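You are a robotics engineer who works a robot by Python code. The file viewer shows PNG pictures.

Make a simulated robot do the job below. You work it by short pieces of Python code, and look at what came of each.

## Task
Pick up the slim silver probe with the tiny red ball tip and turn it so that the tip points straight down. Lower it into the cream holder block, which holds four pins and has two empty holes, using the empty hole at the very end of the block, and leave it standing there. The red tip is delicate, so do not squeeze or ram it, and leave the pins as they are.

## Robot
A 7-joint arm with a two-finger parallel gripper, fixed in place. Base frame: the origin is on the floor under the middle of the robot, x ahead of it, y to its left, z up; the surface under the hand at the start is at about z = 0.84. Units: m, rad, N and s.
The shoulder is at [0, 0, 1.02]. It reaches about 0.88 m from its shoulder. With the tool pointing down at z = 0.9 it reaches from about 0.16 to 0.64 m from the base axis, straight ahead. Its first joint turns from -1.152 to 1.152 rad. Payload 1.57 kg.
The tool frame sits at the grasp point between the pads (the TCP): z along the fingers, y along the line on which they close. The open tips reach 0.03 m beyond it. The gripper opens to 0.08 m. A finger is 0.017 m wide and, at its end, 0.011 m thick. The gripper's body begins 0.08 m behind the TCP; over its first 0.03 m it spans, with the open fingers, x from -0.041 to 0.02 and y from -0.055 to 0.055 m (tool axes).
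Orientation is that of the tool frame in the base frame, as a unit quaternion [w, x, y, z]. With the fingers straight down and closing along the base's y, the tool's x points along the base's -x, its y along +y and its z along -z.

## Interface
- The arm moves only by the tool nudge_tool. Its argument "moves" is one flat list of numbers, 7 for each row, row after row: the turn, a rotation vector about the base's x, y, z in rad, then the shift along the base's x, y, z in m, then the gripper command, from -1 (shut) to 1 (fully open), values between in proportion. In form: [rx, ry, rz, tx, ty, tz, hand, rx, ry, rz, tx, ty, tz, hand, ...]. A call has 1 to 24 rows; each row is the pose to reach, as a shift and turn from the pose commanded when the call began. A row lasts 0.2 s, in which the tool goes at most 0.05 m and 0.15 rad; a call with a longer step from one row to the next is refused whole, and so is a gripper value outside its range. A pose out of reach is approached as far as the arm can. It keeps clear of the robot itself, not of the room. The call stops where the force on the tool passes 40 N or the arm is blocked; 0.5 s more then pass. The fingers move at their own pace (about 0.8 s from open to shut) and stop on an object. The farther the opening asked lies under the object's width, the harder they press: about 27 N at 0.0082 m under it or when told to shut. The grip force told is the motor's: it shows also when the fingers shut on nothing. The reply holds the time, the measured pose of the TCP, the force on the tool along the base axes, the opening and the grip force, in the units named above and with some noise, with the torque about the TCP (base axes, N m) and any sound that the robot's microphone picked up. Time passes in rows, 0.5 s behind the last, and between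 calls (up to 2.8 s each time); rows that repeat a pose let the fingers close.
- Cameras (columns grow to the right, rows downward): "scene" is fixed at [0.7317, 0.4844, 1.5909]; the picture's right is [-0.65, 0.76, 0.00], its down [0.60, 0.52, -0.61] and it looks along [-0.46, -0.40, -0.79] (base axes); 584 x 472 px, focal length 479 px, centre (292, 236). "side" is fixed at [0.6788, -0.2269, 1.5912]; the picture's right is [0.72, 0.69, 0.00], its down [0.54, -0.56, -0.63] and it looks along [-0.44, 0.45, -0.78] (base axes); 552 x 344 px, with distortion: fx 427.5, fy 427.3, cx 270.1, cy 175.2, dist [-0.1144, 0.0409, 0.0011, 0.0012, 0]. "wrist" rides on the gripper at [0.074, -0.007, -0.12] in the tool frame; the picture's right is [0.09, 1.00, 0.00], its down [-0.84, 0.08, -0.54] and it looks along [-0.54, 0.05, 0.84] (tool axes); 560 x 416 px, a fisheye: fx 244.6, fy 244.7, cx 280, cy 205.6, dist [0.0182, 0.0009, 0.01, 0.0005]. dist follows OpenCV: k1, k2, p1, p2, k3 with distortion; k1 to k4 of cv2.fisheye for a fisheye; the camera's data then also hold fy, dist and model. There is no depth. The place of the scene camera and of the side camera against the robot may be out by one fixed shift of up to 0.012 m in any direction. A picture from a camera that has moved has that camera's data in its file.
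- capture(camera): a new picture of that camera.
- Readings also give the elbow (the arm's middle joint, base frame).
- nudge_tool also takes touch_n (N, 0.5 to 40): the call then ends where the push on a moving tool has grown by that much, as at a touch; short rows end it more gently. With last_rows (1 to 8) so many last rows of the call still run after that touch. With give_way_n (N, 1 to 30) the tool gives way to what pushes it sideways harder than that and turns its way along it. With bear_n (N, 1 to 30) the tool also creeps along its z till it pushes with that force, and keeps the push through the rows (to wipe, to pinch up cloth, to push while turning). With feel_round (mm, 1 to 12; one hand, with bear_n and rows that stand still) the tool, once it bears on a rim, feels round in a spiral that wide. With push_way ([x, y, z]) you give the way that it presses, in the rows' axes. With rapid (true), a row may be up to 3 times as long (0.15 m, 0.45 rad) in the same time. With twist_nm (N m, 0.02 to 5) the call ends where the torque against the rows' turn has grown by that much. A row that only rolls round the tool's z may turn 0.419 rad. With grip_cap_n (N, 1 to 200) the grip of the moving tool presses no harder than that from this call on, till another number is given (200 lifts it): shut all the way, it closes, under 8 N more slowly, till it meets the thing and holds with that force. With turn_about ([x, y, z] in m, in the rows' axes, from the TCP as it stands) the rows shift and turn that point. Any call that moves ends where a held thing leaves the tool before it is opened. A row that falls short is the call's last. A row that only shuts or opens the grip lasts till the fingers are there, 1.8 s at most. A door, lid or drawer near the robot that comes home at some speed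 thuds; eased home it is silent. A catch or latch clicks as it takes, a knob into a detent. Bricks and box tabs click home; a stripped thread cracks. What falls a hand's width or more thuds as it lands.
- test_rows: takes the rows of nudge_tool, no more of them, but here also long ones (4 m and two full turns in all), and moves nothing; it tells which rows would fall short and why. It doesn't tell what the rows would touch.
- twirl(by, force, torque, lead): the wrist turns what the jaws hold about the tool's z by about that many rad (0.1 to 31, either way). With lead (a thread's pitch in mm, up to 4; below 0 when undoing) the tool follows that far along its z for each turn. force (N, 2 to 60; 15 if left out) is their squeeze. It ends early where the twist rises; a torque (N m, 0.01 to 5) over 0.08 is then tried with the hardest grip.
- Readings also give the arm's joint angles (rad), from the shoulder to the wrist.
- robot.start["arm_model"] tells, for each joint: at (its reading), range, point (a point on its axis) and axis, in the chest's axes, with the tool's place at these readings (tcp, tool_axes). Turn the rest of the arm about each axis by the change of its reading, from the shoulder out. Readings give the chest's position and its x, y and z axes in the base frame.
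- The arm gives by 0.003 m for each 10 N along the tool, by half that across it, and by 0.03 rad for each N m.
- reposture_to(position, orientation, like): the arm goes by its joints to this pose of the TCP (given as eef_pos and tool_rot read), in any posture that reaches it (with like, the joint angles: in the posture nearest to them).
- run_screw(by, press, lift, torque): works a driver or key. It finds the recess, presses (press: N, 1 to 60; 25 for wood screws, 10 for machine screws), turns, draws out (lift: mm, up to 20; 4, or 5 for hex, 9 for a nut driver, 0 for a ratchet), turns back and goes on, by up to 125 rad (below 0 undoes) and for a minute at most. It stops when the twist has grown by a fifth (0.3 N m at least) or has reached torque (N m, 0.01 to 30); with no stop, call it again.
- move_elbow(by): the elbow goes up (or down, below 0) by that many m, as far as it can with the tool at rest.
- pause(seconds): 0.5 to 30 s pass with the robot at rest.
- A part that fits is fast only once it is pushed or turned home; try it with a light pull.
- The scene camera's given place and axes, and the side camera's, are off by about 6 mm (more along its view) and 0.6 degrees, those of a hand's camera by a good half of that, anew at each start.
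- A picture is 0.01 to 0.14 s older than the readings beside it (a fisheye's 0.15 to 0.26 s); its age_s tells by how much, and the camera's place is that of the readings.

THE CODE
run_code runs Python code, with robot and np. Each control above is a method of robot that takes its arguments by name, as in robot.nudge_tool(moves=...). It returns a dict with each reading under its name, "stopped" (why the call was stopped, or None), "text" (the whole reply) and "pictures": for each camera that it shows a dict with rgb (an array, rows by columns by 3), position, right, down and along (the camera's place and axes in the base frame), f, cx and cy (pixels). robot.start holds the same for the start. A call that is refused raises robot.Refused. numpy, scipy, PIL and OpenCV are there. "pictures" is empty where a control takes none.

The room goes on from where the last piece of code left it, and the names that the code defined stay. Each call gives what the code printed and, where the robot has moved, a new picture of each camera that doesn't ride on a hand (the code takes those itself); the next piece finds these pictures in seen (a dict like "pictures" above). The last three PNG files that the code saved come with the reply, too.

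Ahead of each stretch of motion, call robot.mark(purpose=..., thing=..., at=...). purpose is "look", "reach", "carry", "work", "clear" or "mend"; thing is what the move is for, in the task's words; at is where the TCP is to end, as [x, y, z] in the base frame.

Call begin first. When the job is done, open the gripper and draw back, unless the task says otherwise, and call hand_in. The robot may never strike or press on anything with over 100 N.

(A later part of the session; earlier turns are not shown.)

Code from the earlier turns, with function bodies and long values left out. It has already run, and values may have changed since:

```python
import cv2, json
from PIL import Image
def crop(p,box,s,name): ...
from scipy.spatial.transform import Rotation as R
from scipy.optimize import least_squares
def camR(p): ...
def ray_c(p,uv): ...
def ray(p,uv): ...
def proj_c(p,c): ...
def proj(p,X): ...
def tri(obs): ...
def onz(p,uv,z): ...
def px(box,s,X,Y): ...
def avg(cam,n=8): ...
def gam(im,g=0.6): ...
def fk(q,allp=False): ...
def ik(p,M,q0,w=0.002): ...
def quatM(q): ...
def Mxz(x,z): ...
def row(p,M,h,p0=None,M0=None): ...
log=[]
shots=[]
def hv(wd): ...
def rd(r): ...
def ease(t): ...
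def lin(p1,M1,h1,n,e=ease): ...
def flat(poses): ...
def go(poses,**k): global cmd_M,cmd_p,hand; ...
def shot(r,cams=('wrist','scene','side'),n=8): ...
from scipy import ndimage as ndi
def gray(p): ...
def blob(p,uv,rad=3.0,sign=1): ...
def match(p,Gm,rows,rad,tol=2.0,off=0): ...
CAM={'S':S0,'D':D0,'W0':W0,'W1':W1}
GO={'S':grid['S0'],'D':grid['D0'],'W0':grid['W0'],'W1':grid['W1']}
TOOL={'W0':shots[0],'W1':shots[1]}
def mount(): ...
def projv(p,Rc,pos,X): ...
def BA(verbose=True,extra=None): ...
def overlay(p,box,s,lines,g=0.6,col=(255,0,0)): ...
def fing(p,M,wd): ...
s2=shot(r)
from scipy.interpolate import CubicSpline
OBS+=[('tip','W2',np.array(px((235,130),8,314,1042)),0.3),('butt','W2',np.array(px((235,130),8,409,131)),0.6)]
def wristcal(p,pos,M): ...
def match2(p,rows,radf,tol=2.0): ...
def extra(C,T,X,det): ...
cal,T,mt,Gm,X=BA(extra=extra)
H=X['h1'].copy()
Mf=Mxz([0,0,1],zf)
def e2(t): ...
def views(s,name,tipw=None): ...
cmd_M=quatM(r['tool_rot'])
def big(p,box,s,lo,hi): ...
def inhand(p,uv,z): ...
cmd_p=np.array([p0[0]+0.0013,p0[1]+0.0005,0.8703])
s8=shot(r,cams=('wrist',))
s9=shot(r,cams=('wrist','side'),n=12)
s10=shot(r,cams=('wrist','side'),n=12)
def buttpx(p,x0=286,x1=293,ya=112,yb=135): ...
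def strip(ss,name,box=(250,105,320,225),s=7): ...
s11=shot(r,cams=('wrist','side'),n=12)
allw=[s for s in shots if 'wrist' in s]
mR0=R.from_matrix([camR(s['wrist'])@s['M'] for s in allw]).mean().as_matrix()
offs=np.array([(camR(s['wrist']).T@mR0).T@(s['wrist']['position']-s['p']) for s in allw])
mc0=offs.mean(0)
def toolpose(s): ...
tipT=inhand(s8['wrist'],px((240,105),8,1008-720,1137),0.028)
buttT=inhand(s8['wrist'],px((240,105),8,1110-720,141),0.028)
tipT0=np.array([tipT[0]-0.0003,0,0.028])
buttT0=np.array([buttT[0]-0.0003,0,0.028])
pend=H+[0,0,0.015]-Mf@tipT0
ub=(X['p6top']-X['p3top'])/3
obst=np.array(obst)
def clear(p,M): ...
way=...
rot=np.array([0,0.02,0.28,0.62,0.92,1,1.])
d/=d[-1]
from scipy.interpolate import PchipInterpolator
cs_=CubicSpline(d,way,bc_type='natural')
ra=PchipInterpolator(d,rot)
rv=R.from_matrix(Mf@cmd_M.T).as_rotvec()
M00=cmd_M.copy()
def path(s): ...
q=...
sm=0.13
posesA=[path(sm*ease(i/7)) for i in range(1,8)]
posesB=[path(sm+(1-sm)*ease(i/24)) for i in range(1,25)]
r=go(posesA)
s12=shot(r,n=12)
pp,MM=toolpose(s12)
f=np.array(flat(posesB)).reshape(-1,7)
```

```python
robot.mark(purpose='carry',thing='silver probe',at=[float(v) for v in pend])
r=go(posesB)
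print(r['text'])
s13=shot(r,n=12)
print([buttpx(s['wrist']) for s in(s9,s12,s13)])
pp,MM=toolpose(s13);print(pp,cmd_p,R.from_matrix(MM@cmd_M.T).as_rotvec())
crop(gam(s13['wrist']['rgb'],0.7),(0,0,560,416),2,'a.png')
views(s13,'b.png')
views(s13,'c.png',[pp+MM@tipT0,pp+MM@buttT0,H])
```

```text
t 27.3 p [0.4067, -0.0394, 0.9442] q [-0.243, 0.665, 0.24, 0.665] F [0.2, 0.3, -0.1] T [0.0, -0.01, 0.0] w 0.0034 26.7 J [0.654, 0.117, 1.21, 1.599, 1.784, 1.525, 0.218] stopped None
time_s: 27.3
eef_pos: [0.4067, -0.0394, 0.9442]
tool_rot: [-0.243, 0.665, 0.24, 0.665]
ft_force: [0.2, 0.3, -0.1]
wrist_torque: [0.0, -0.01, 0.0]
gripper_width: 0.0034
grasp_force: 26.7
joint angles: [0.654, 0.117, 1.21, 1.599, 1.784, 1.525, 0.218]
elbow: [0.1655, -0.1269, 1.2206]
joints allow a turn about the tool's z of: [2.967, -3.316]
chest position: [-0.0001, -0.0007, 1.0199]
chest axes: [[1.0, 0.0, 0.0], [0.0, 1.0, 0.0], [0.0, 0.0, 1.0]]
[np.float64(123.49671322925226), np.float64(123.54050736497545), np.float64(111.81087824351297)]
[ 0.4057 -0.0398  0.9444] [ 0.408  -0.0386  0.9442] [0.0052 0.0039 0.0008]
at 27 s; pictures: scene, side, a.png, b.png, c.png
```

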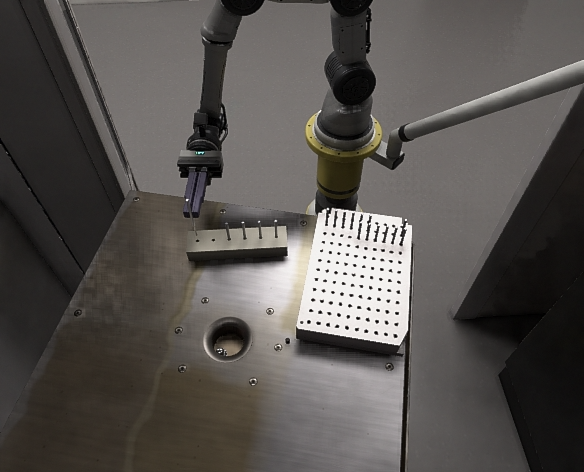

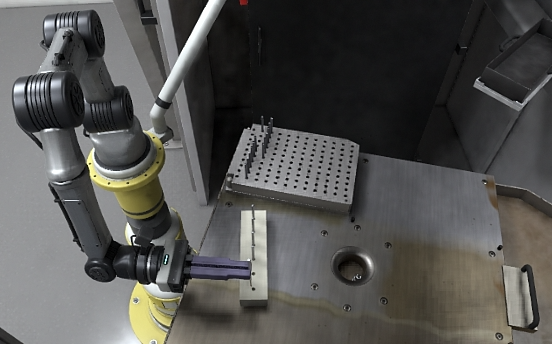

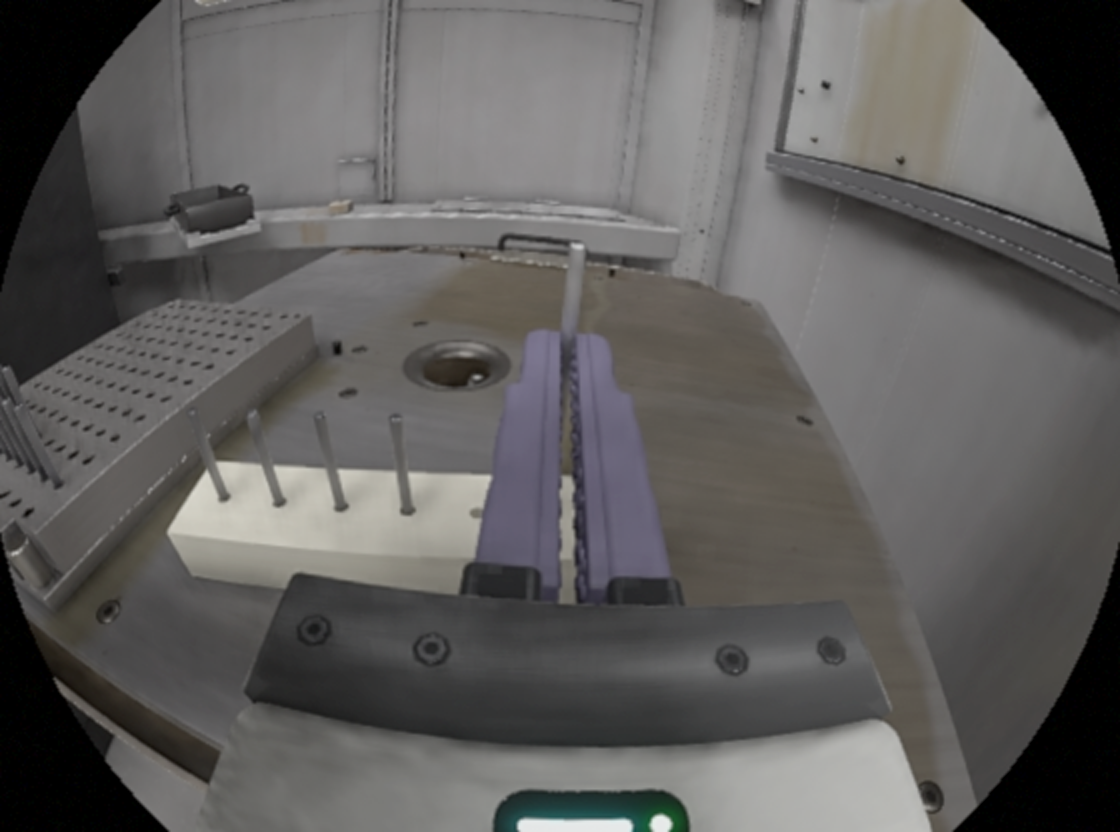

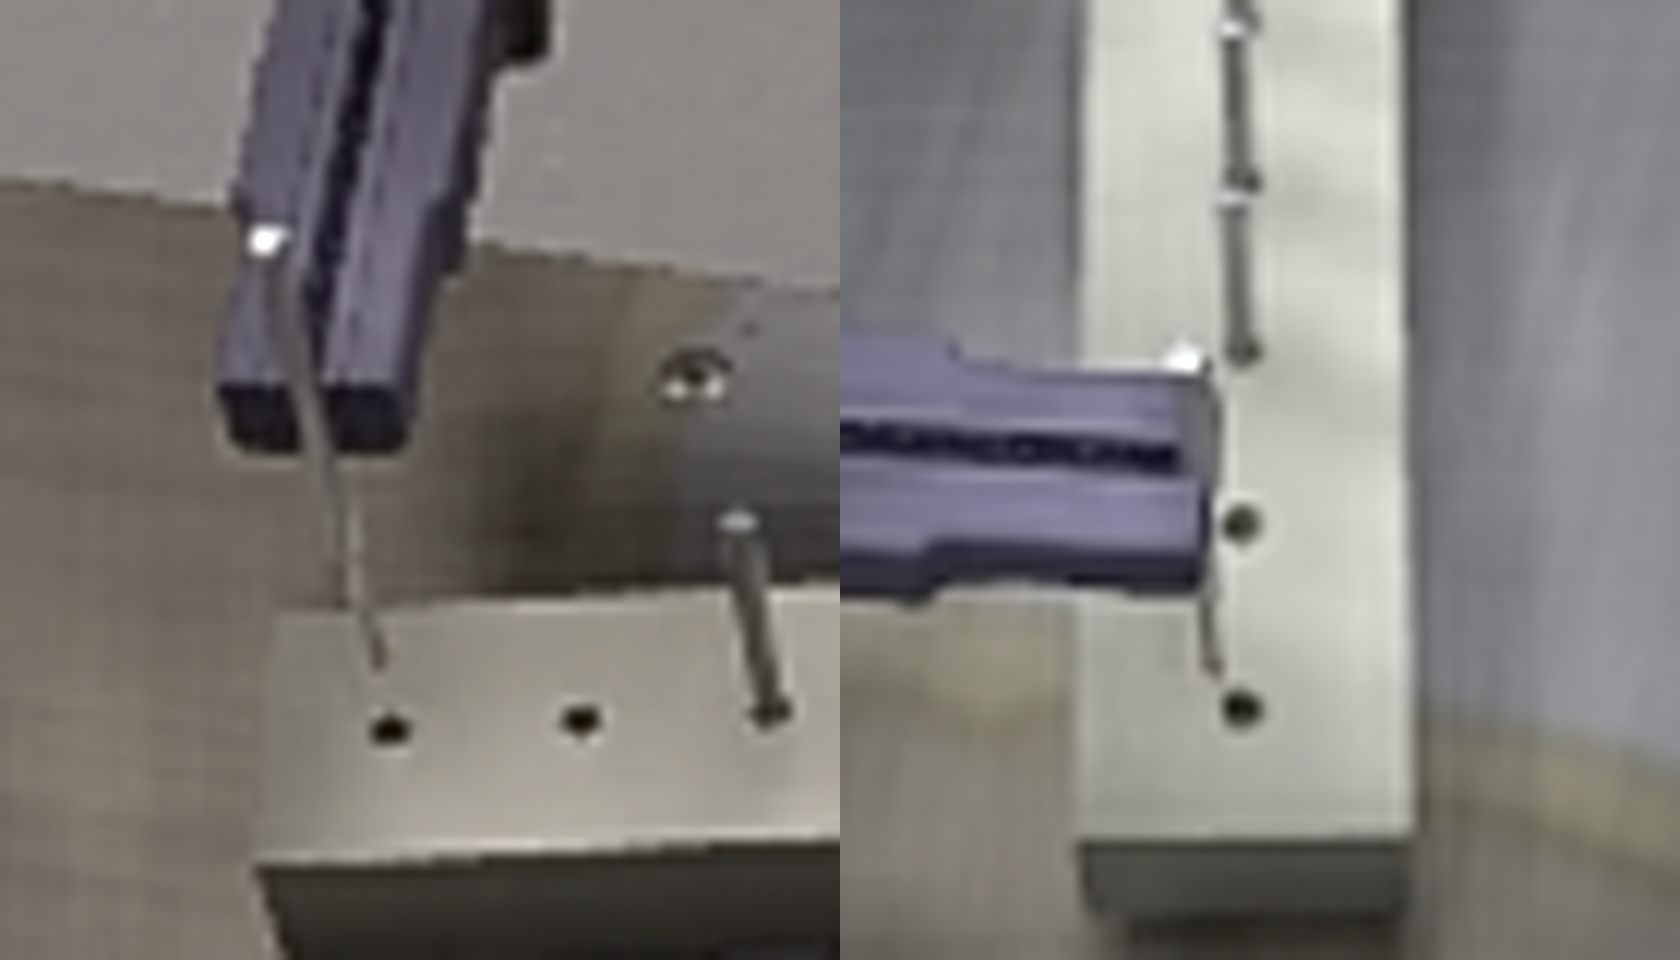

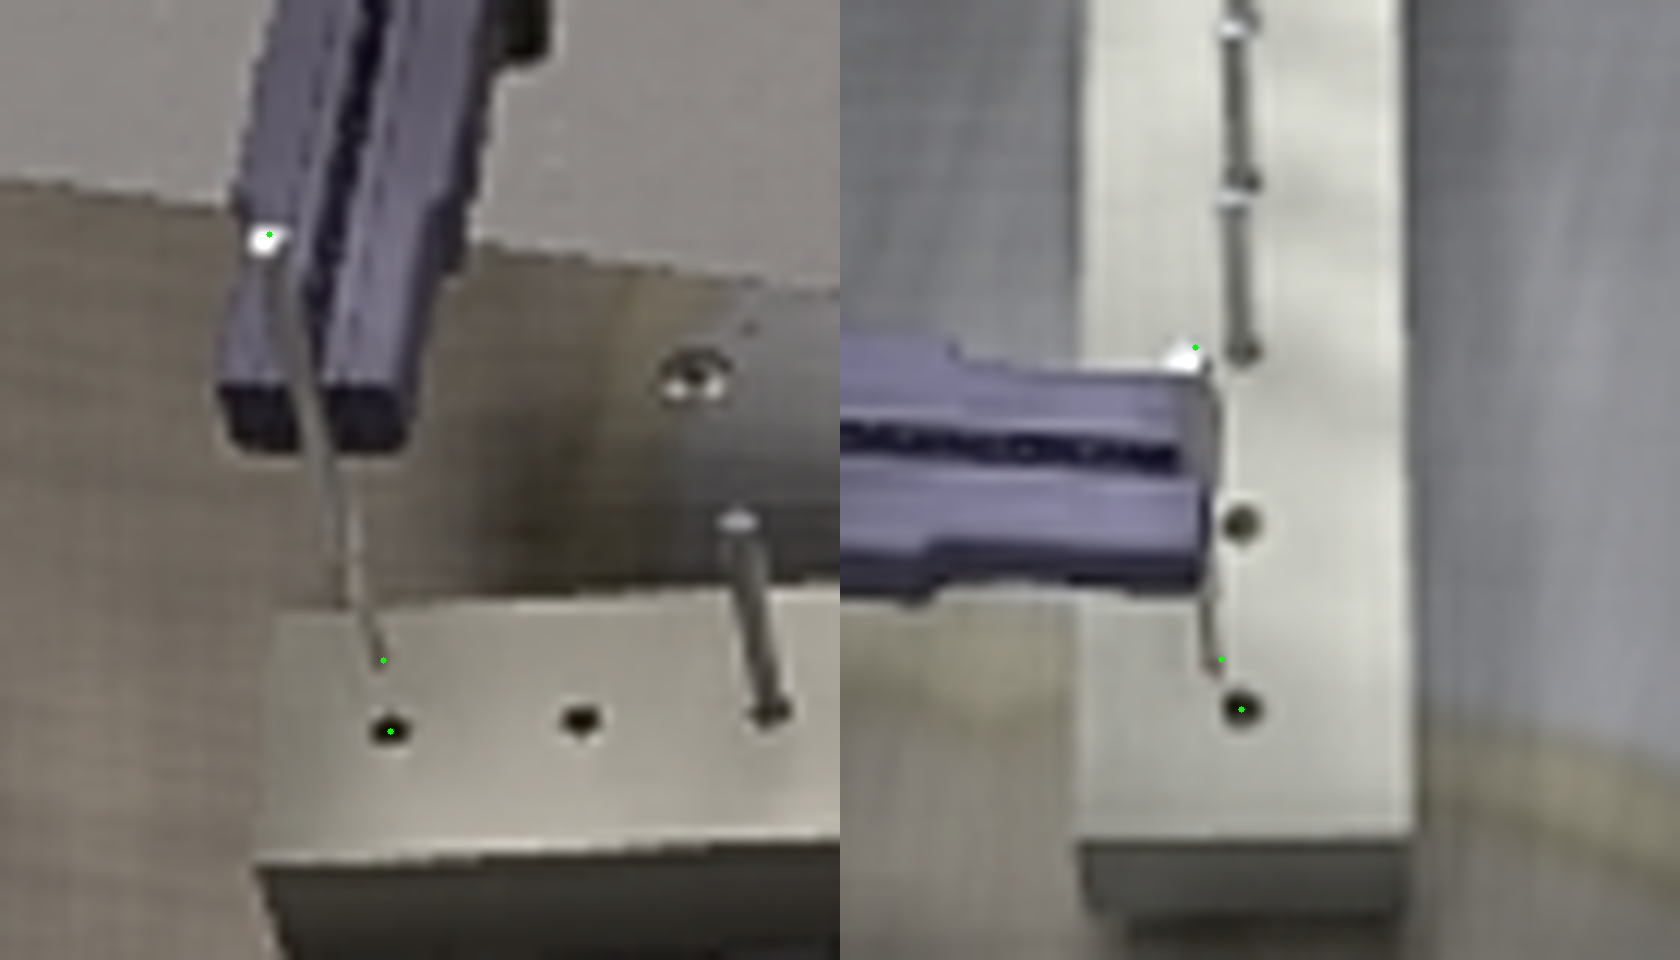

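```python
s13=shot(r,n=16)
pp,MM=toolpose(s13);print(pp)
W13=s13['wrist']
crop(W13,(75,195,255,285),8,'a.png')
a=big(s13['scene'],(185,215,210,247),30,40,170);b=big(s13['side'],(238,268,263,300),30,60,220)
Image.fromarray(np.hstack([a,b])).save('b.png')
strip([s12,s13],'c.png',(260,105,315,215),9)
```

```text
[ 0.4057 -0.0398  0.9444]
at 27 s; pictures: a.png, b.png, c.png
```

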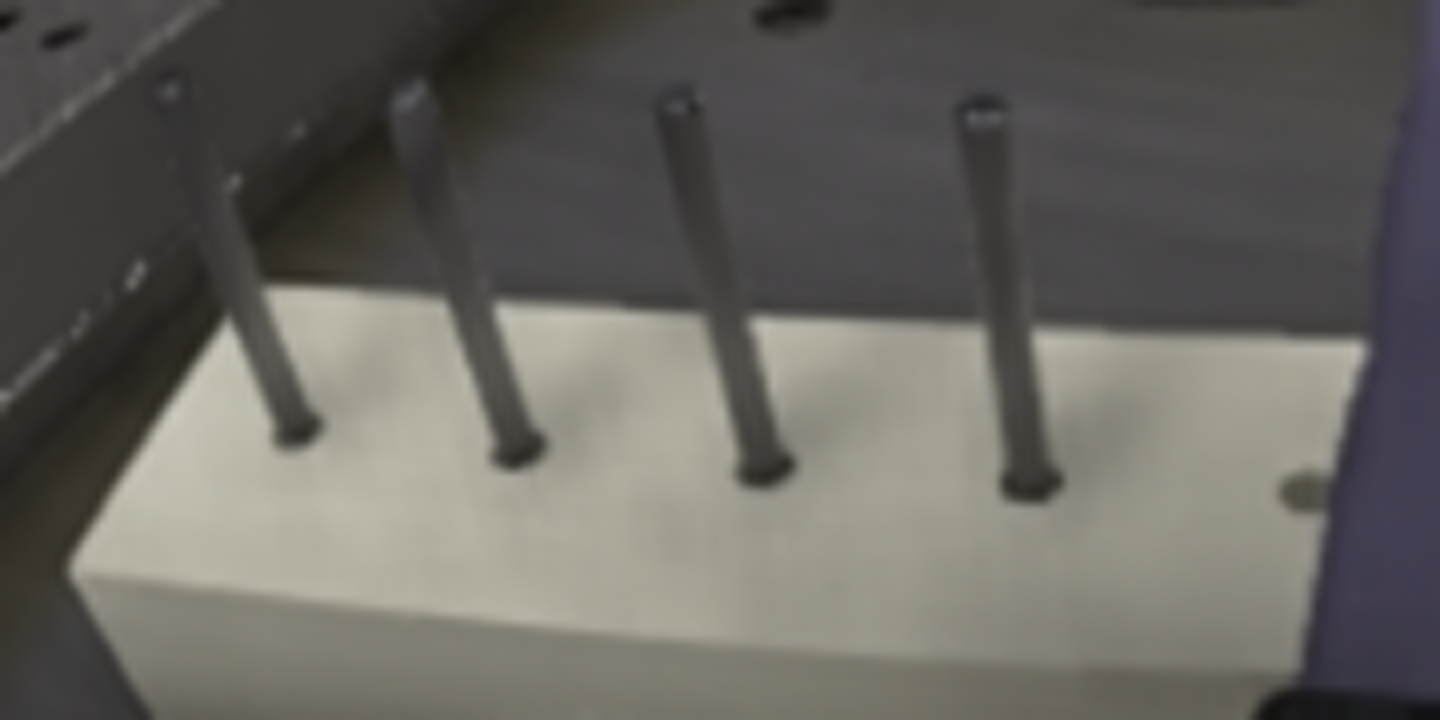

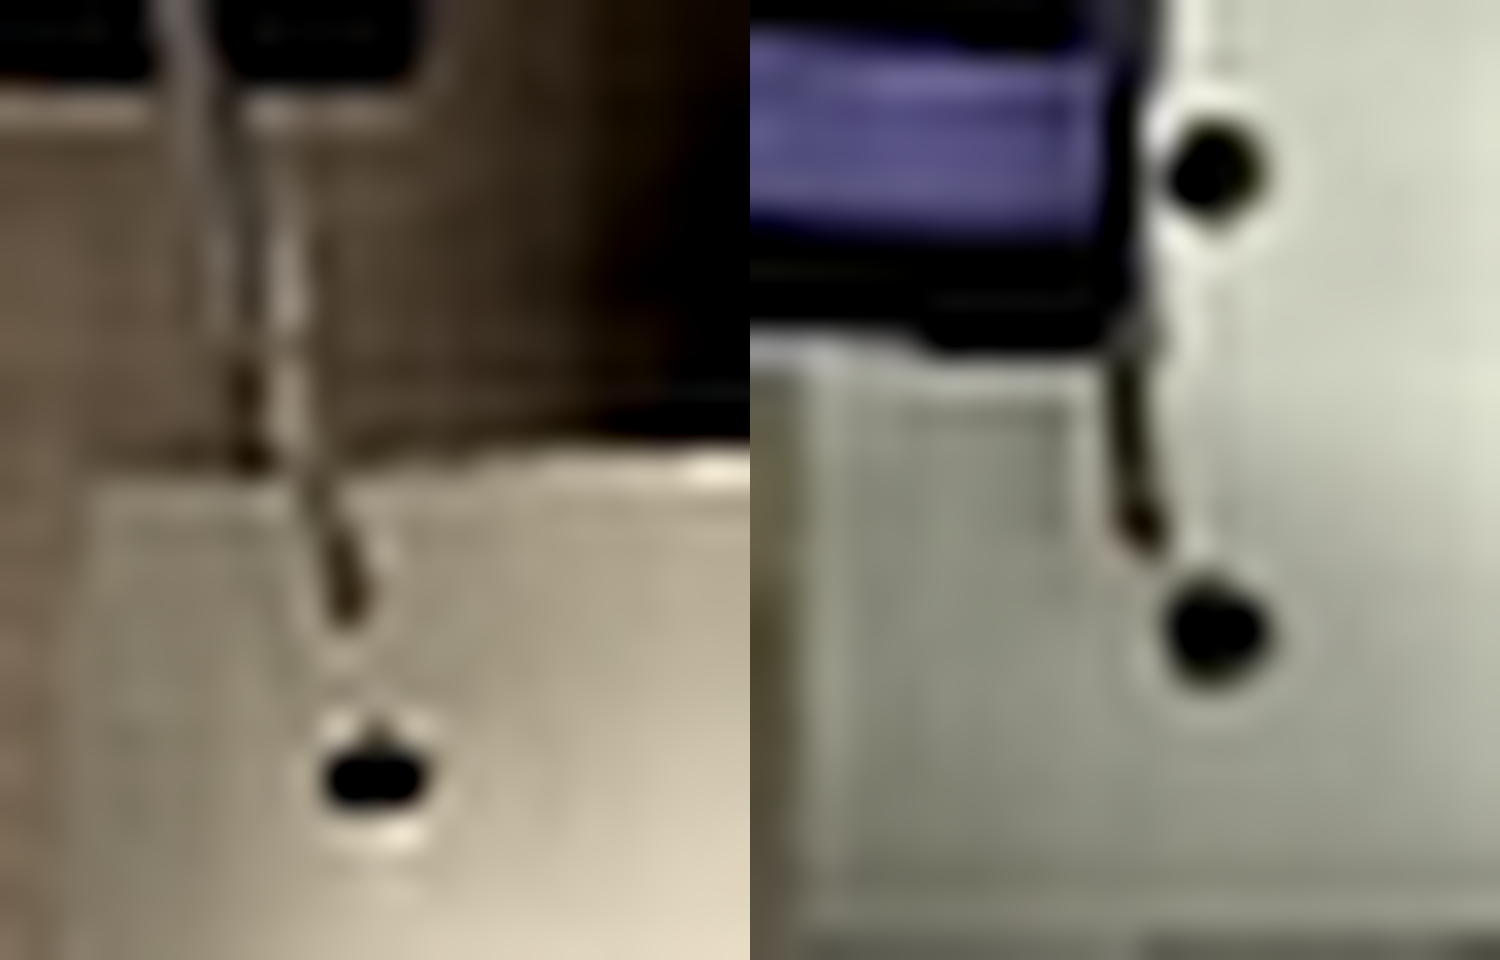

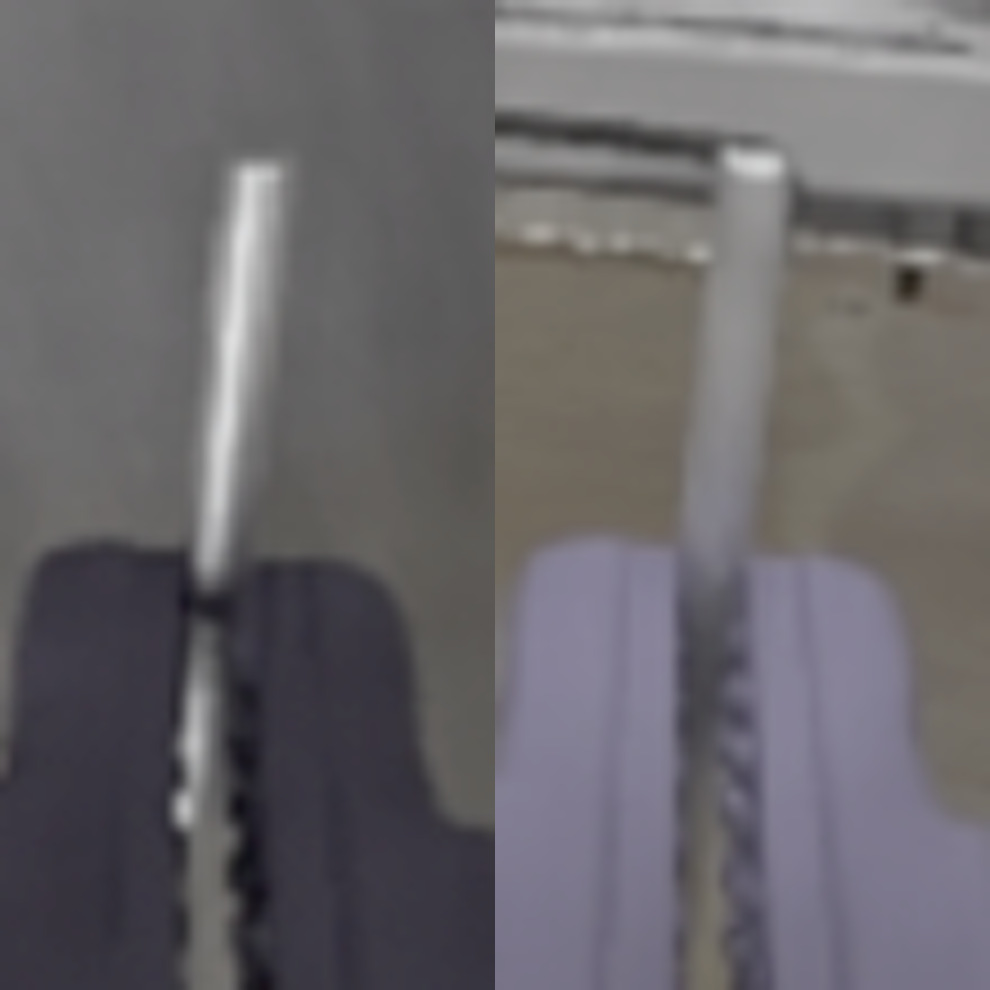

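```python
tS=px((185,215),30,345,600);tD=px((238,268),30,1140-750,527)
bS=px((165,180),12,267,239);bD=px((220,230),12,1187-840,359)
tw=tri([(cal['S'],tS),(cal['D'],tD)]);bw=tri([(cal['S'],bS),(cal['D'],bD)])
print('fixed cams: tip',tw,'butt',bw,'tip-hole',tw[0]-H,'axis',bw[0]-tw[0])
# wrist camera on its own: fit the row of holes (equal pitch, level) in the hand frame
hp=[px((75,195),8,*v) for v in[(1310,492),(1031,482),(766,467),(519,449),(298,429)]]
Wc=wristcal(W13,pp,MM)
for z in(0.868,0.870):
    Ps=np.array([onz(Wc,v,z) for v in hp]);print(z,Ps,np.linalg.norm(np.diff(Ps,axis=0),axis=1))
print(np.linalg.norm(X['h1']-X['h2']),np.linalg.norm(X['p3top']-X['p6top'])/3)
# joint fit, using the camera-derived hand poses
for n in TOOL: 
    a,b=toolpose(TOOL[n]);TOOL[n]=dict(TOOL[n],p=a,M=b)
CAM['W8']=s8['wrist'];a,b=toolpose(s8);TOOL['W8']=dict(s8,p=a,M=b)
CAM['W13']=W13;TOOL['W13']=dict(s13,p=pp,M=MM)
GO['W8']={k:v for k,v in match2(wristcal(s8['wrist'],a,b),range(7,12),0.55).items()};print(len(GO['W8']))
OBS=[o for o in OBS if o[1]!='W13' and o[0] not in('h4','h5','h6','tipH','buttH')]
for k,v in zip(['h2','h3','h4','h5','h6'],hp):OBS.append((k,'W13',np.array(v),0.3))
for k,v in zip(['h4','h5','h6'],[(559,267),(684,262),(810,255)]):OBS.append((k,'S',np.array(px((175,205),8,*v)),0.4))
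OBS+=[('c4','W13',np.array(px((75,195),8,68,573)),0.4),('p3top','W13',np.array(px((75,195),8,984,108)),0.6),('p6top','W13',np.array(px((75,195),8,170,88)),0.8),
      ('s3','W13',np.array((348,393))/2,0.8) if False else ('s4','W13',np.array((348,393))/2,0.8),('s6','W13',np.array((359,349))/2,0.8),('s8','W13',np.array((420,323))/2,0.8),('s2','W13',np.array((108,611))/2,0.8),
      ('tipH','S',np.array(tS),0.3),('tipH','D',np.array(tD),0.3),('buttH','S',np.array(bS),0.35),('buttH','D',np.array(bD),0.35),
      ('buttH','W13',np.array(px((260,105),9,753-495,160)),0.4)]
tipuv8=np.array(px((240,105),8,1008-720,1137))+[-0.3,0.3]
def extra(C,T,X,det):
    hs=np.array([X['h%d'%i] for i in range(1,7)]);dv=(hs[-1]-hs[0])/5
    r=[np.array([(X['tip'][2]-(T['W2'][0][2]-0.0275))/0.0006,(X['butt'][2]-X['tip'][2])/0.001])]
    r+=[(np.diff(hs,axis=0)-dv).ravel()/0.0001,np.array([dv[2]/0.00005,(X['c4'][2]-hs[0][2])/0.0002])]
    p,M=T['W13'];tT=M.T@(X['tipH']-p);bT=M.T@(X['buttH']-p)
    e=projv(W13,*C['W13'],X['tipH'])[0]-tipuv8
    r+=[e/0.6,np.array([(tT[2]-0.0275)/0.0008,(bT[2]-0.0275)/0.0008,(np.linalg.norm(tT-bT)-np.linalg.norm(X['tip']-X['butt']))/0.0005])]
    if det: print('in hand',tT,bT,e)
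    return r
cal2,T2,mt2,Gm2,X2=BA(extra=extra)
for k in('h1','h2','h6','tipH','buttH'):print(k,X2[k])
print('tip-hole',X2['tipH']-X2['h1'],'axis',X2['buttH']-X2['tipH'],T2['W13'],mt2[0])
```

```text
fixed cams: tip (array([ 0.4266, -0.023 ,  0.8824]), [0.0003, 0.0003]) butt (array([ 0.427 , -0.0233,  0.981 ]), [0.0001, 0.0001]) tip-hole [-0.0028 -0.0024  0.0141] axis [ 0.0004 -0.0002  0.0987]
0.868 [[0.4088 0.0029 0.868 ]
 [0.3874 0.0243 0.868 ]
 [0.3662 0.0458 0.868 ]
 [0.3447 0.0674 0.868 ]
 [0.3234 0.0889 0.868 ]] [0.0303 0.0302 0.0305 0.0302]
0.87 [[0.4075 0.0014 0.87  ]
 [0.3864 0.0225 0.87  ]
 [0.3654 0.0437 0.87  ]
 [0.3442 0.065  0.87  ]
 [0.3232 0.0862 0.87  ]] [0.0299 0.0298 0.0301 0.0298]
0.030357778758495935 0.02995355930832685
44
S grid rms 0.16840271444914962
D grid rms 0.1408205285753872
W0 grid rms 0.2080101652556245
W1 grid rms 0.17565666410273242
W2 grid rms 0.17469886830885864
W8 grid rms 0.32431564751023856
finger [-0.8831 -0.2664]
finger [ 0.2669 -0.2077]
in hand [-0.0603  0.0002  0.0271] [ 0.0386 -0.0002  0.0276] [-0.0034 -0.1543]
[[-0.0064 -0.0033  0.0034]
 [-0.0017 -0.0024  0.0024]
 [ 0.0002  0.0018 -0.0062]
 [-0.0004  0.0008 -0.0008]
 [ 0.0018  0.0013  0.002 ]
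 [ 0.0004 -0.0006  0.0025]
 [-0.0037 -0.0004 -0.0011]
 [ 0.0004  0.0003 -0.0003]
 [ 0.0004 -0.0003  0.0007]
 [-0.0011  0.0005 -0.0001]
 [ 0.0001  0.001  -0.0004]
 [ 0.0008  0.0003 -0.0001]
 [-0.0002  0.0004 -0.    ]
 [-0.0005 -0.0011  0.0008]
 [ 0.0003 -0.0002 -0.0002]
 [ 0.0001 -0.0005 -0.0001]
 [ 0.0001  0.0001 -0.0002]]
h1 [ 0.429  -0.0203  0.8694]
h2 [0.4078 0.0011 0.8695]
h6 [0.3232 0.0864 0.8695]
tipH [ 0.4265 -0.0226  0.884 ]
buttH [ 0.427  -0.0226  0.983 ]
tip-hole [-0.0025 -0.0024  0.0146] axis [0.0005 0.     0.099 ] (array([ 0.4059, -0.0403,  0.9443]), array([[ 0.004 ,  0.6433,  0.7656],
       [-0.0053, -0.7656,  0.6433],
       [ 1.    , -0.0066,  0.0003]])) [ 0.073  -0.0081 -0.1186]
at 27 s; pictures: none, as the robot has not moved
```

```python
ref_p,ref_M=pp.copy(),MM.copy();ref_rel=X2['tipH']-X2['h1'];tipT1=np.array([-0.0603,0.0002,0.0273])
def rel(s):
    a,b=toolpose(s);return ref_rel+(a+b@tipT1)-(ref_p+ref_M@tipT1)
p0=cmd_p.copy();dxy=np.array([0.0026,0.0024,0])
poses=[(p0+dxy*ease(min(1,i/4))-np.array([0,0,0.0105])*ease(i/6),cmd_M,-1.0) for i in range(1,7)]
robot.mark(purpose='carry',thing='silver probe',at=[float(v) for v in poses[-1][0]])
r=go(poses)
s14=shot(r,n=16)
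print('tip-hole',rel(s14),toolpose(s14)[0],R.from_matrix(toolpose(s14)[1]@ref_M.T).as_rotvec())
def tipviews(s,name):
    a=big(s['scene'],(185,215,210,247),30,30,170);b=big(s['side'],(241,268,266,300),30,30,220)
    for im,c,o in((a,'S',(185,215)),(b,'D',(241,268))):
        for Xp,col in((X2['h1'],(0,255,0)),(X2['h1']+rel(s),(255,0,0))):
            q=(proj(cal2[c],Xp)-o)*30;cv2.circle(im,(int(q[0]),int(q[1])),3,col,-1)
    Image.fromarray(np.hstack([a,b])).save(name)
tipviews(s14,'a.png')
def wview(s,name):
    a,b=toolpose(s);pT=T2['W13'][0]+(a-ref_p);MT=b@ref_M.T@T2['W13'][1];Rc=mt2[1]@MT.T
    Wc=dict(s['wrist'],position=pT+MT@mt2[0],right=Rc[0],down=Rc[1],along=Rc[2])
    Image.fromarray(overlay(Wc,(75,175,305,285),6,[X2['h%d'%i] for i in range(1,7)]+[X2['c4']],1.0)).save(name)
wview(s14,'b.png')
```

```text
t 28.7 p [0.4095, -0.0365, 0.9346] q [-0.244, 0.665, 0.239, 0.665] F [0.2, 0.1, -0.6] T [0.02, -0.01, 0.01] w 0.0034 27.2 J [0.641, 0.145, 1.22, 1.576, 1.798, 1.527, 0.199] stopped None
tip-hole [ 0.0015 -0.0004  0.0052] [ 0.4097 -0.0378  0.9351] [-0.0004  0.      0.0003]
at 29 s; pictures: scene, side, a.png, b.png
```

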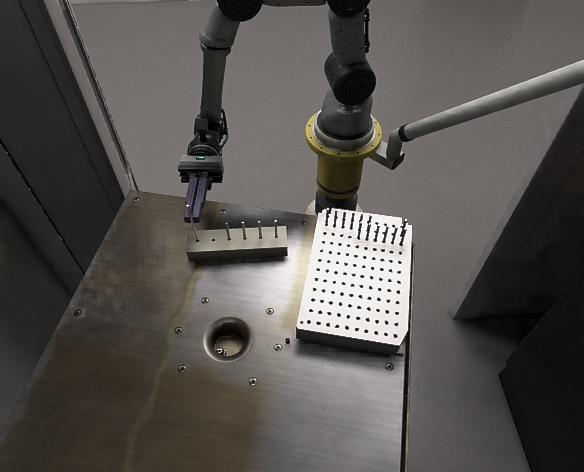

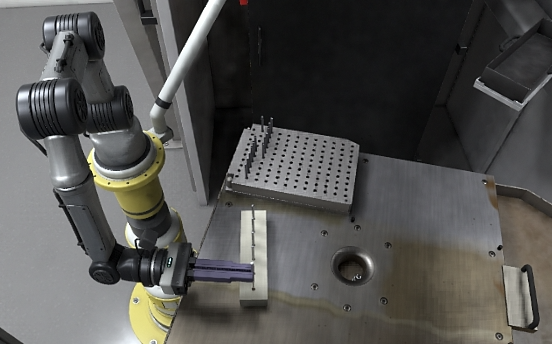

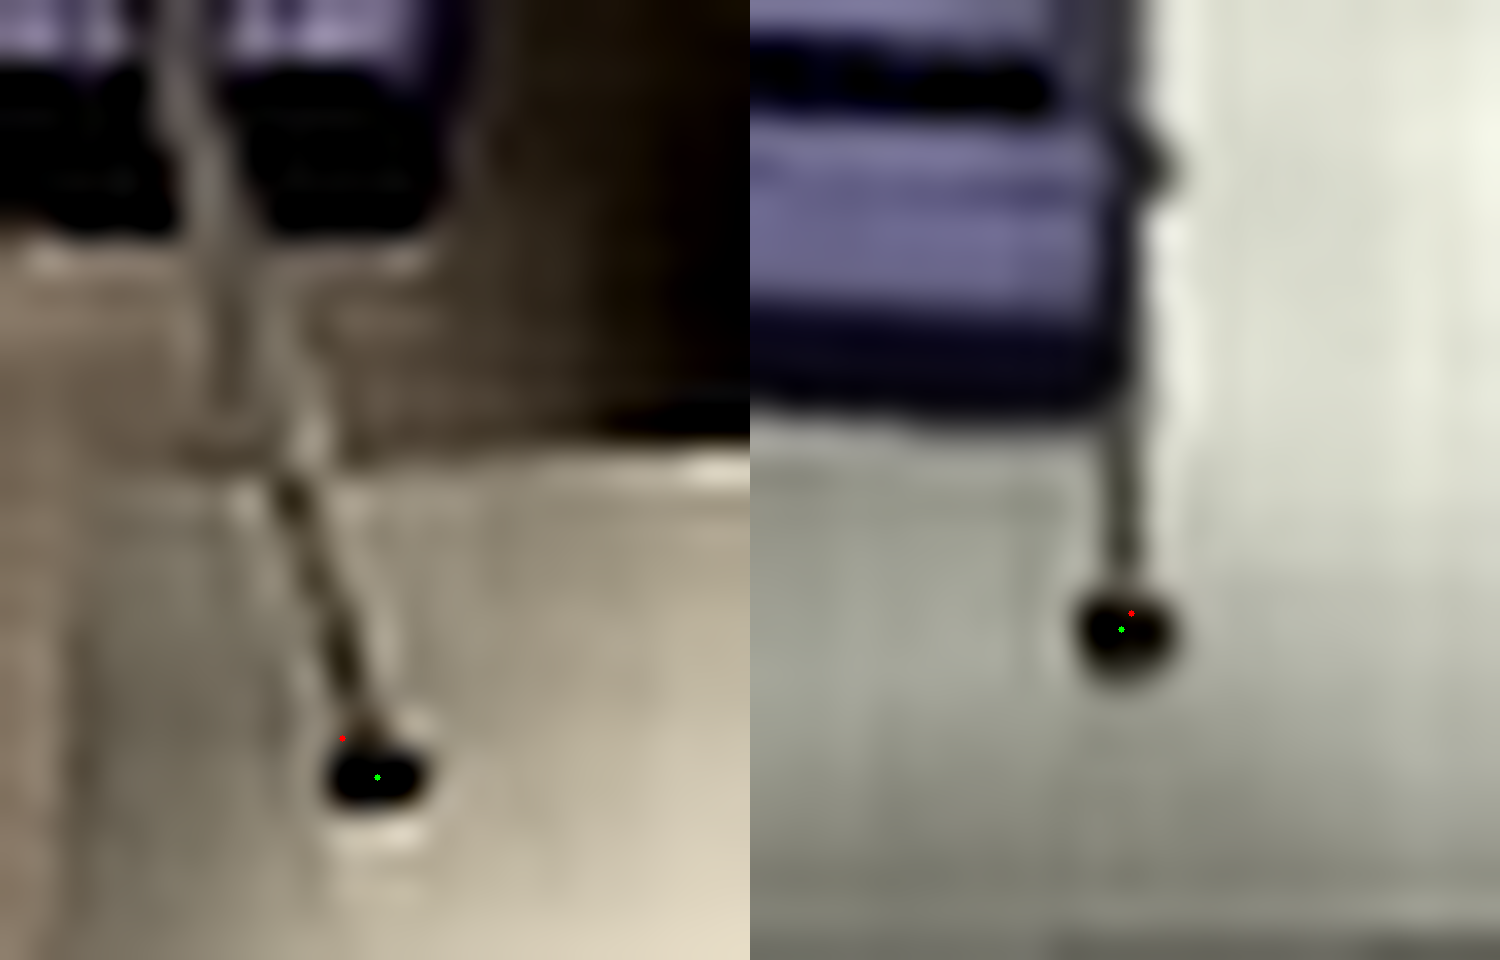

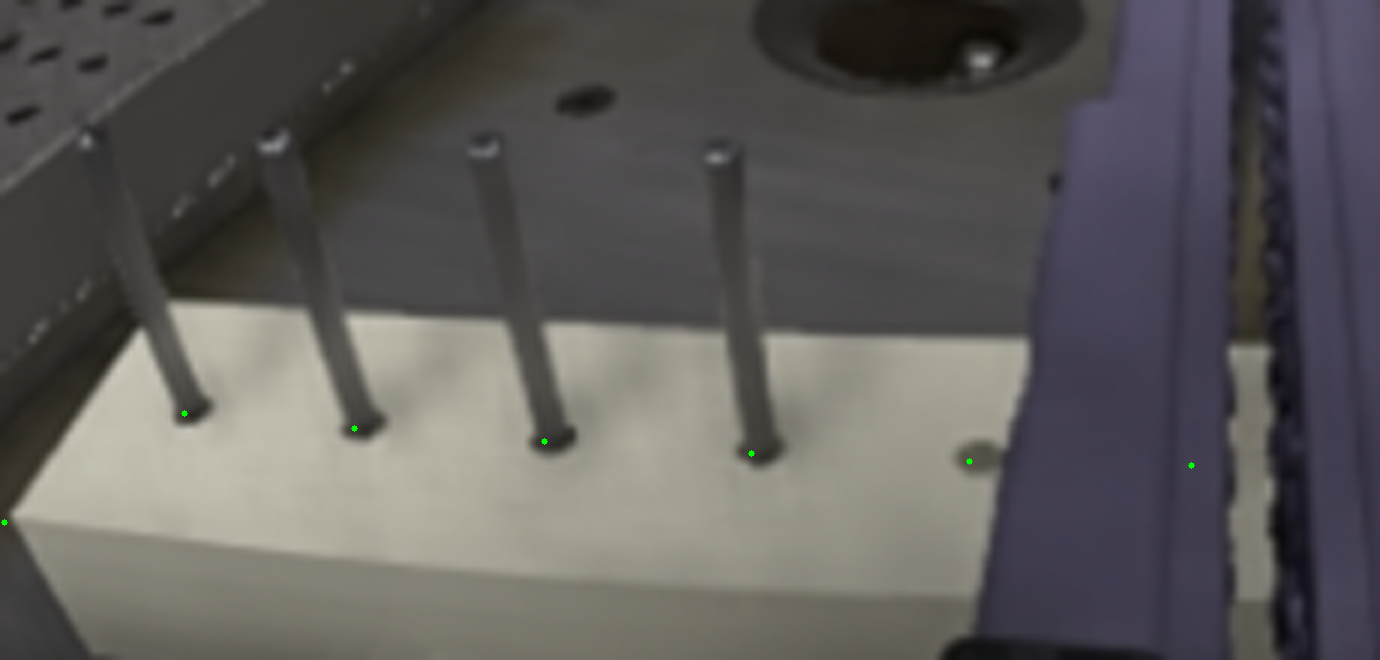

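```python
def wfit(s,guess,verbose=True):
    # track the hole/pin feet from the reference picture by template matching, then solve for the hand's shift
    gq=gray(s['wrist']).astype(np.float32);g0=gray(W13).astype(np.float32)
    Rc=np.array([cal2['W13'][k] for k in('right','down','along')]);c0=cal2['W13']['position']
    names=['h2','h3','h4','h5','h6','c4'];uv=[];Xs=[]
    for n in names:
        Xp=X2[n];off=np.array([[a,b,0] for a in np.linspace(-.006,.006,25) for b in np.linspace(-.006,.006,25)])
        if n=='h2': off=off[(off@np.array([0.707,-0.707,0]))<0.0012]
        u0=projv(W13,Rc,c0,Xp+off);t=ndi.map_coordinates(g0,(u0[:,::-1]-.5).T,order=3)
        u1=projv(W13,Rc,c0+guess,Xp+off)
        def f(d):
            v=ndi.map_coordinates(gq,(u1[:,::-1]+d[::-1]-.5).T,order=3);return (v-v.mean())/v.std()-(t-t.mean())/t.std()
        d=least_squares(f,np.zeros(2)+1e-3,diff_step=None,x_scale=1.0).x
        uv.append(projv(W13,Rc,c0+guess,Xp)[0]+d);Xs.append(Xp)
    uv=np.array(uv);Xs=np.array(Xs)
    res=least_squares(lambda t:np.r_[(projv(W13,Rc,c0+t,Xs)-uv).ravel()/0.15,(t[2]-guess[2])/0.0005],guess,x_scale=0.001)
    if verbose: print('res',res.fun*0.15)
    return res.x
ref_cmd=p0.copy()
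t=wfit(s14,cmd_p-ref_cmd);print('shift',t,'cmd',cmd_p-ref_cmd,'tip-hole',ref_rel+t)
# stem line in the fixed cameras against the vertical through the hole
for c,key,rows in(('S','scene',range(232,239)),('D','side',range(283,287))):
    gq=gray(s14[key]);L=np.array([proj(cal2[c],X2['h1']+[0,0,z]) for z in np.linspace(0.04,0,41)]);out=[]
    for y in rows:
        xp=np.interp(y+.5,L[:,1],L[:,0]);x0=int(xp);seg=gq[y,x0-3:x0+4];bg=np.linspace(seg[0],seg[-1],7);wv=np.clip(bg-seg,0,None)
        out.append((wv*(np.arange(x0-3,x0+4)+.5)).sum()/wv.sum()-xp)
    print(c,np.array(out),np.mean(out))
```

```text
res [ 0.0608 -0.0456 -0.0445  0.0444  0.0171 -0.0755 -0.0691  0.0041  0.042  -0.0542 -0.0152  0.1011  0.1301]
shift [ 0.0027  0.0028 -0.0101] cmd [ 0.0026  0.0024 -0.0105] tip-hole [0.0002 0.0005 0.0045]
S [-0.395  -0.2304 -0.2329 -0.0041 -0.136  -0.1879 -0.305 ] -0.2130391039107248
D [0.0722 0.297  0.2225 0.2466] 0.20959320500154632
at 29 s; pictures: none, as the robot has not moved
```

```python
p0=cmd_p.copy();z_ref=cmd_p[2]-0.0045   # commanded z at which the ball's centre is level with the block's top
dxy=np.array([-0.0003,-0.00025,0])
zs=np.cumsum([0.0006,0.0009,0.001,0.001,0.001,0.0013,0.0016,0.0018,0.0018,0.0018,0.0018,0.0016,0.0012,0.0008,0.0005])
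poses=[(p0+dxy*min(1,(i+1)/2)-[0,0,z],cmd_M,-1.0) for i,z in enumerate(zs)]
robot.mark(purpose='carry',thing='silver probe into the end hole',at=[float(p0[0]),float(p0[1]),float(z_ref-0.025)])
r=go(poses,touch_n=1.5)
print(r['text'])
s15=shot(r,n=12)
t=wfit(s15,cmd_p-ref_cmd);print('tip-hole',ref_rel+t,'cmd depth',z_ref-cmd_p[2])
views(s15,'a.png')
strip([s14,s15],'b.png',(260,105,315,215),9)
```

```text
t 31.9 p [0.4085, -0.0377, 0.915] q [-0.244, 0.665, 0.24, 0.664] F [-0.7, 0.5, -0.4] T [-0.04, 0.02, -0.04] w 0.0034 26.8 J [0.642, 0.201, 1.241, 1.538, 1.798, 1.536, 0.164] stopped None
time_s: 31.9
eef_pos: [0.4085, -0.0377, 0.915]
tool_rot: [-0.244, 0.665, 0.24, 0.664]
ft_force: [-0.7, 0.5, -0.4]
wrist_torque: [-0.04, 0.02, -0.04]
gripper_width: 0.0034
grasp_force: 26.8
joint angles: [0.642, 0.201, 1.241, 1.538, 1.798, 1.536, 0.164]
elbow: [0.1781, -0.1335, 1.1958]
joints allow a turn about the tool's z of: [2.967, -3.316]
chest position: [-0.0001, -0.0007, 1.0199]
chest axes: [[1.0, 0.0, 0.0], [0.0, 1.0, 0.0], [0.0, 0.0, 1.0]]
res [-0.0052 -0.0292 -0.0219 -0.032  -0.0709  0.1232 -0.0196  0.0436  0.1619 -0.0898 -0.0174  0.0233 -0.2149]
tip-hole [-0.0004 -0.0004 -0.0153] cmd depth 0.014200000000000101
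at 32 s; pictures: scene, side, a.png, b.png
```

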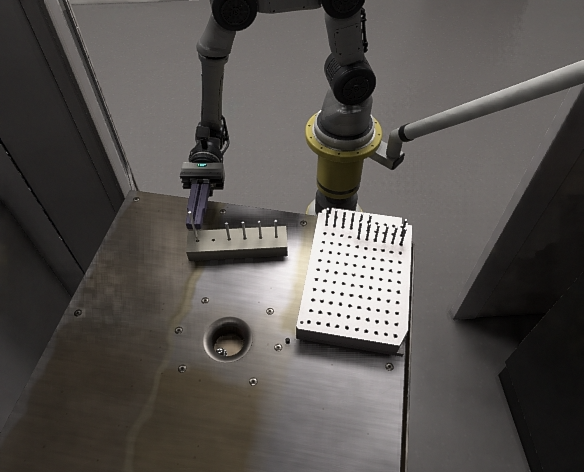

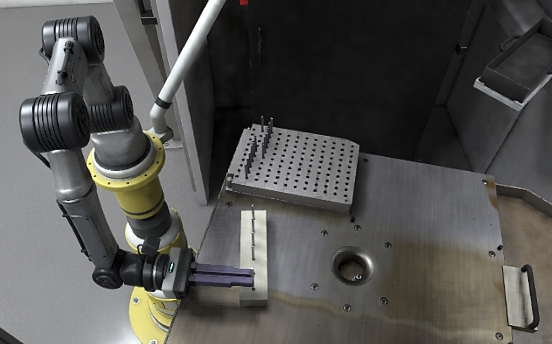

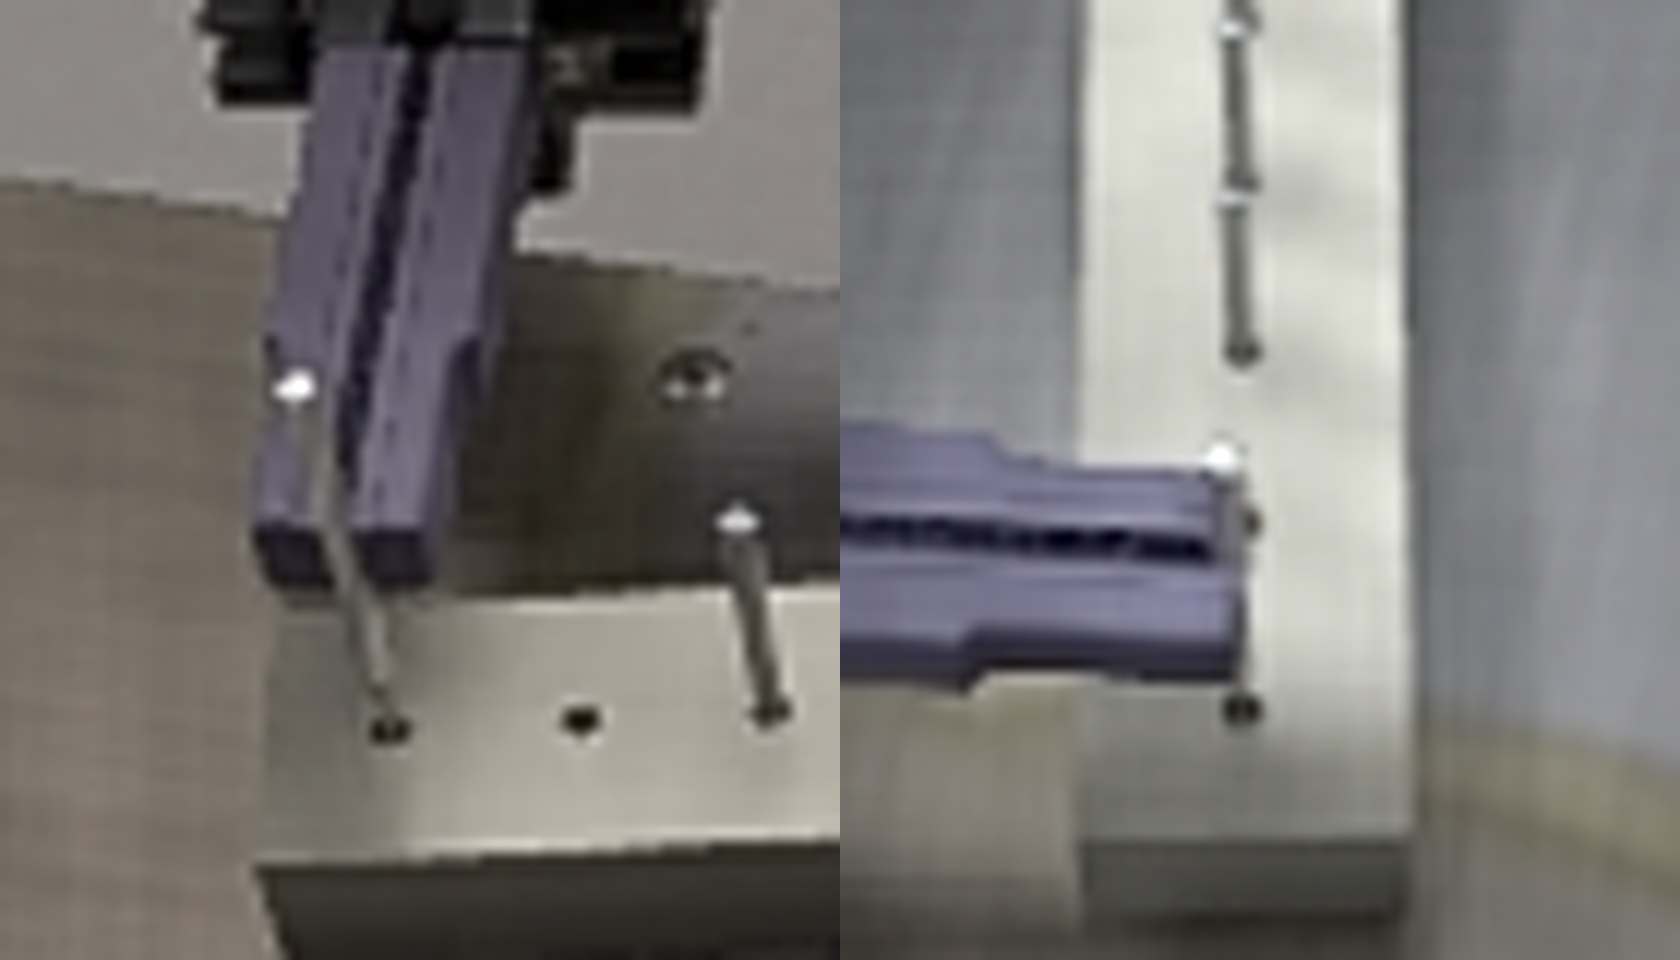

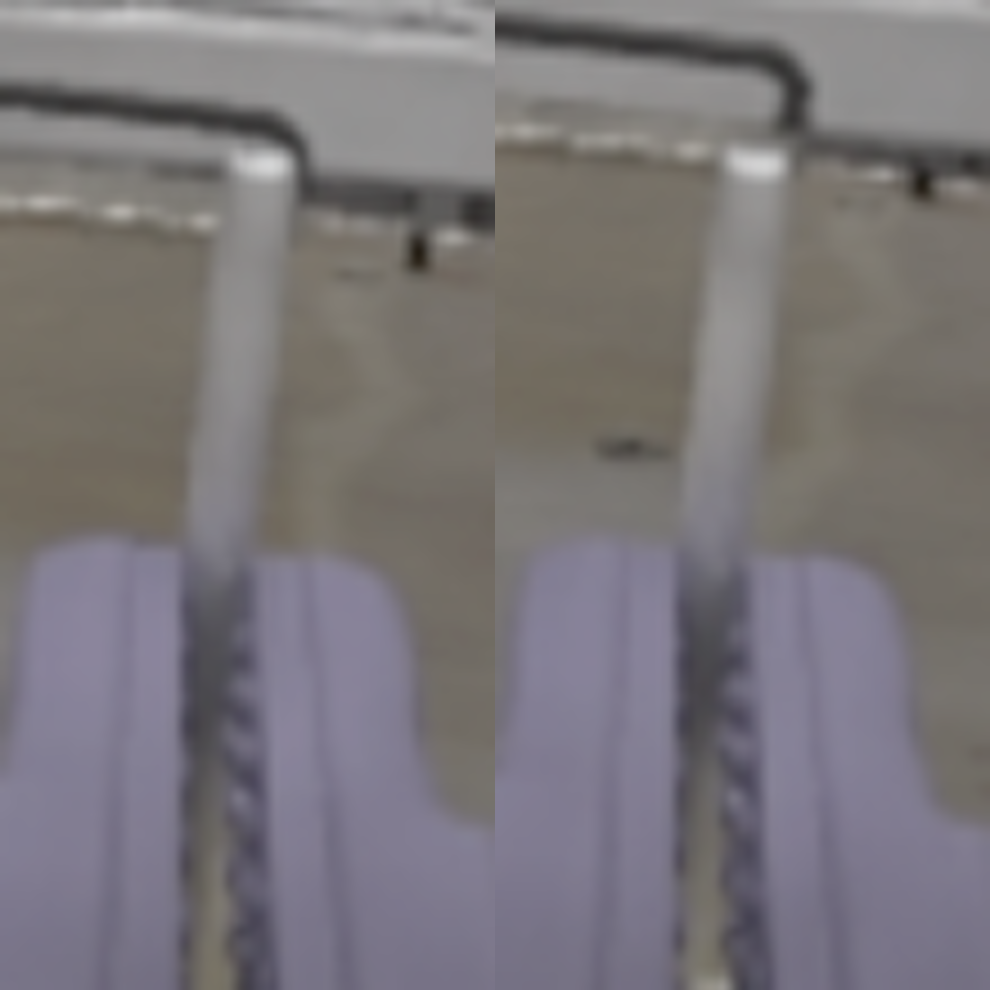

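```python
p0=cmd_p.copy();dxy=np.array([0.0001,0.0002,0])
poses=[(p0+dxy*min(1,i/4)-[0,0,0.00035*i],cmd_M,-1.0) for i in range(1,25)]
r=go(poses,touch_n=1.0)
print(r['text'])
s16=shot(r,n=12)
import re
if r['stopped']:
    k=int(re.search(r'row (\d+)',r['stopped']).group(1));cmd_p=poses[max(0,k-3)][0].copy()
t=wfit(s16,cmd_p-ref_cmd);print('tip-hole',ref_rel+t,'cmd depth',z_ref-cmd_p[2])
views(s16,'a.png')
strip([s15,s16],'b.png',(260,105,315,215),9)
```

```text
t 36.2 p [0.4079, -0.0351, 0.909] q [-0.244, 0.664, 0.24, 0.665] F [-0.2, 0.0, 0.4] T [0.04, -0.03, -0.02] w 0.0034 26.9 J [0.642, 0.216, 1.246, 1.525, 1.798, 1.538, 0.154] stopped stopped in row 19: the force on the tool changed by as much as was asked; the commanded pose now lies on the row's line, as far along as the tool got
time_s: 36.2
eef_pos: [0.4079, -0.0351, 0.909]
tool_rot: [-0.244, 0.664, 0.24, 0.665]
ft_force: [-0.2, 0.0, 0.4]
wrist_torque: [0.04, -0.03, -0.02]
gripper_width: 0.0034
grasp_force: 26.9
joint angles: [0.642, 0.216, 1.246, 1.525, 1.798, 1.538, 0.154]
elbow: [0.1829, -0.1379, 1.195]
joints allow a turn about the tool's z of: [3.142, -3.316]
chest position: [-0.0001, -0.0007, 1.0199]
chest axes: [[1.0, 0.0, 0.0], [0.0, 1.0, 0.0], [0.0, 0.0, 1.0]]
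stopped in row 19: the force on the tool changed by as much as was asked; the commanded pose now lies on the row's line, as far along as the tool got
res [ 0.0413 -0.0085 -0.1155  0.0957 -0.0022  0.0536 -0.0173 -0.0621  0.0694  0.0596  0.058  -0.082  -0.3135]
tip-hole [-0.0006 -0.0003 -0.0216] cmd depth 0.020150000000000112
at 36 s; pictures: scene, side, a.png, b.png
```

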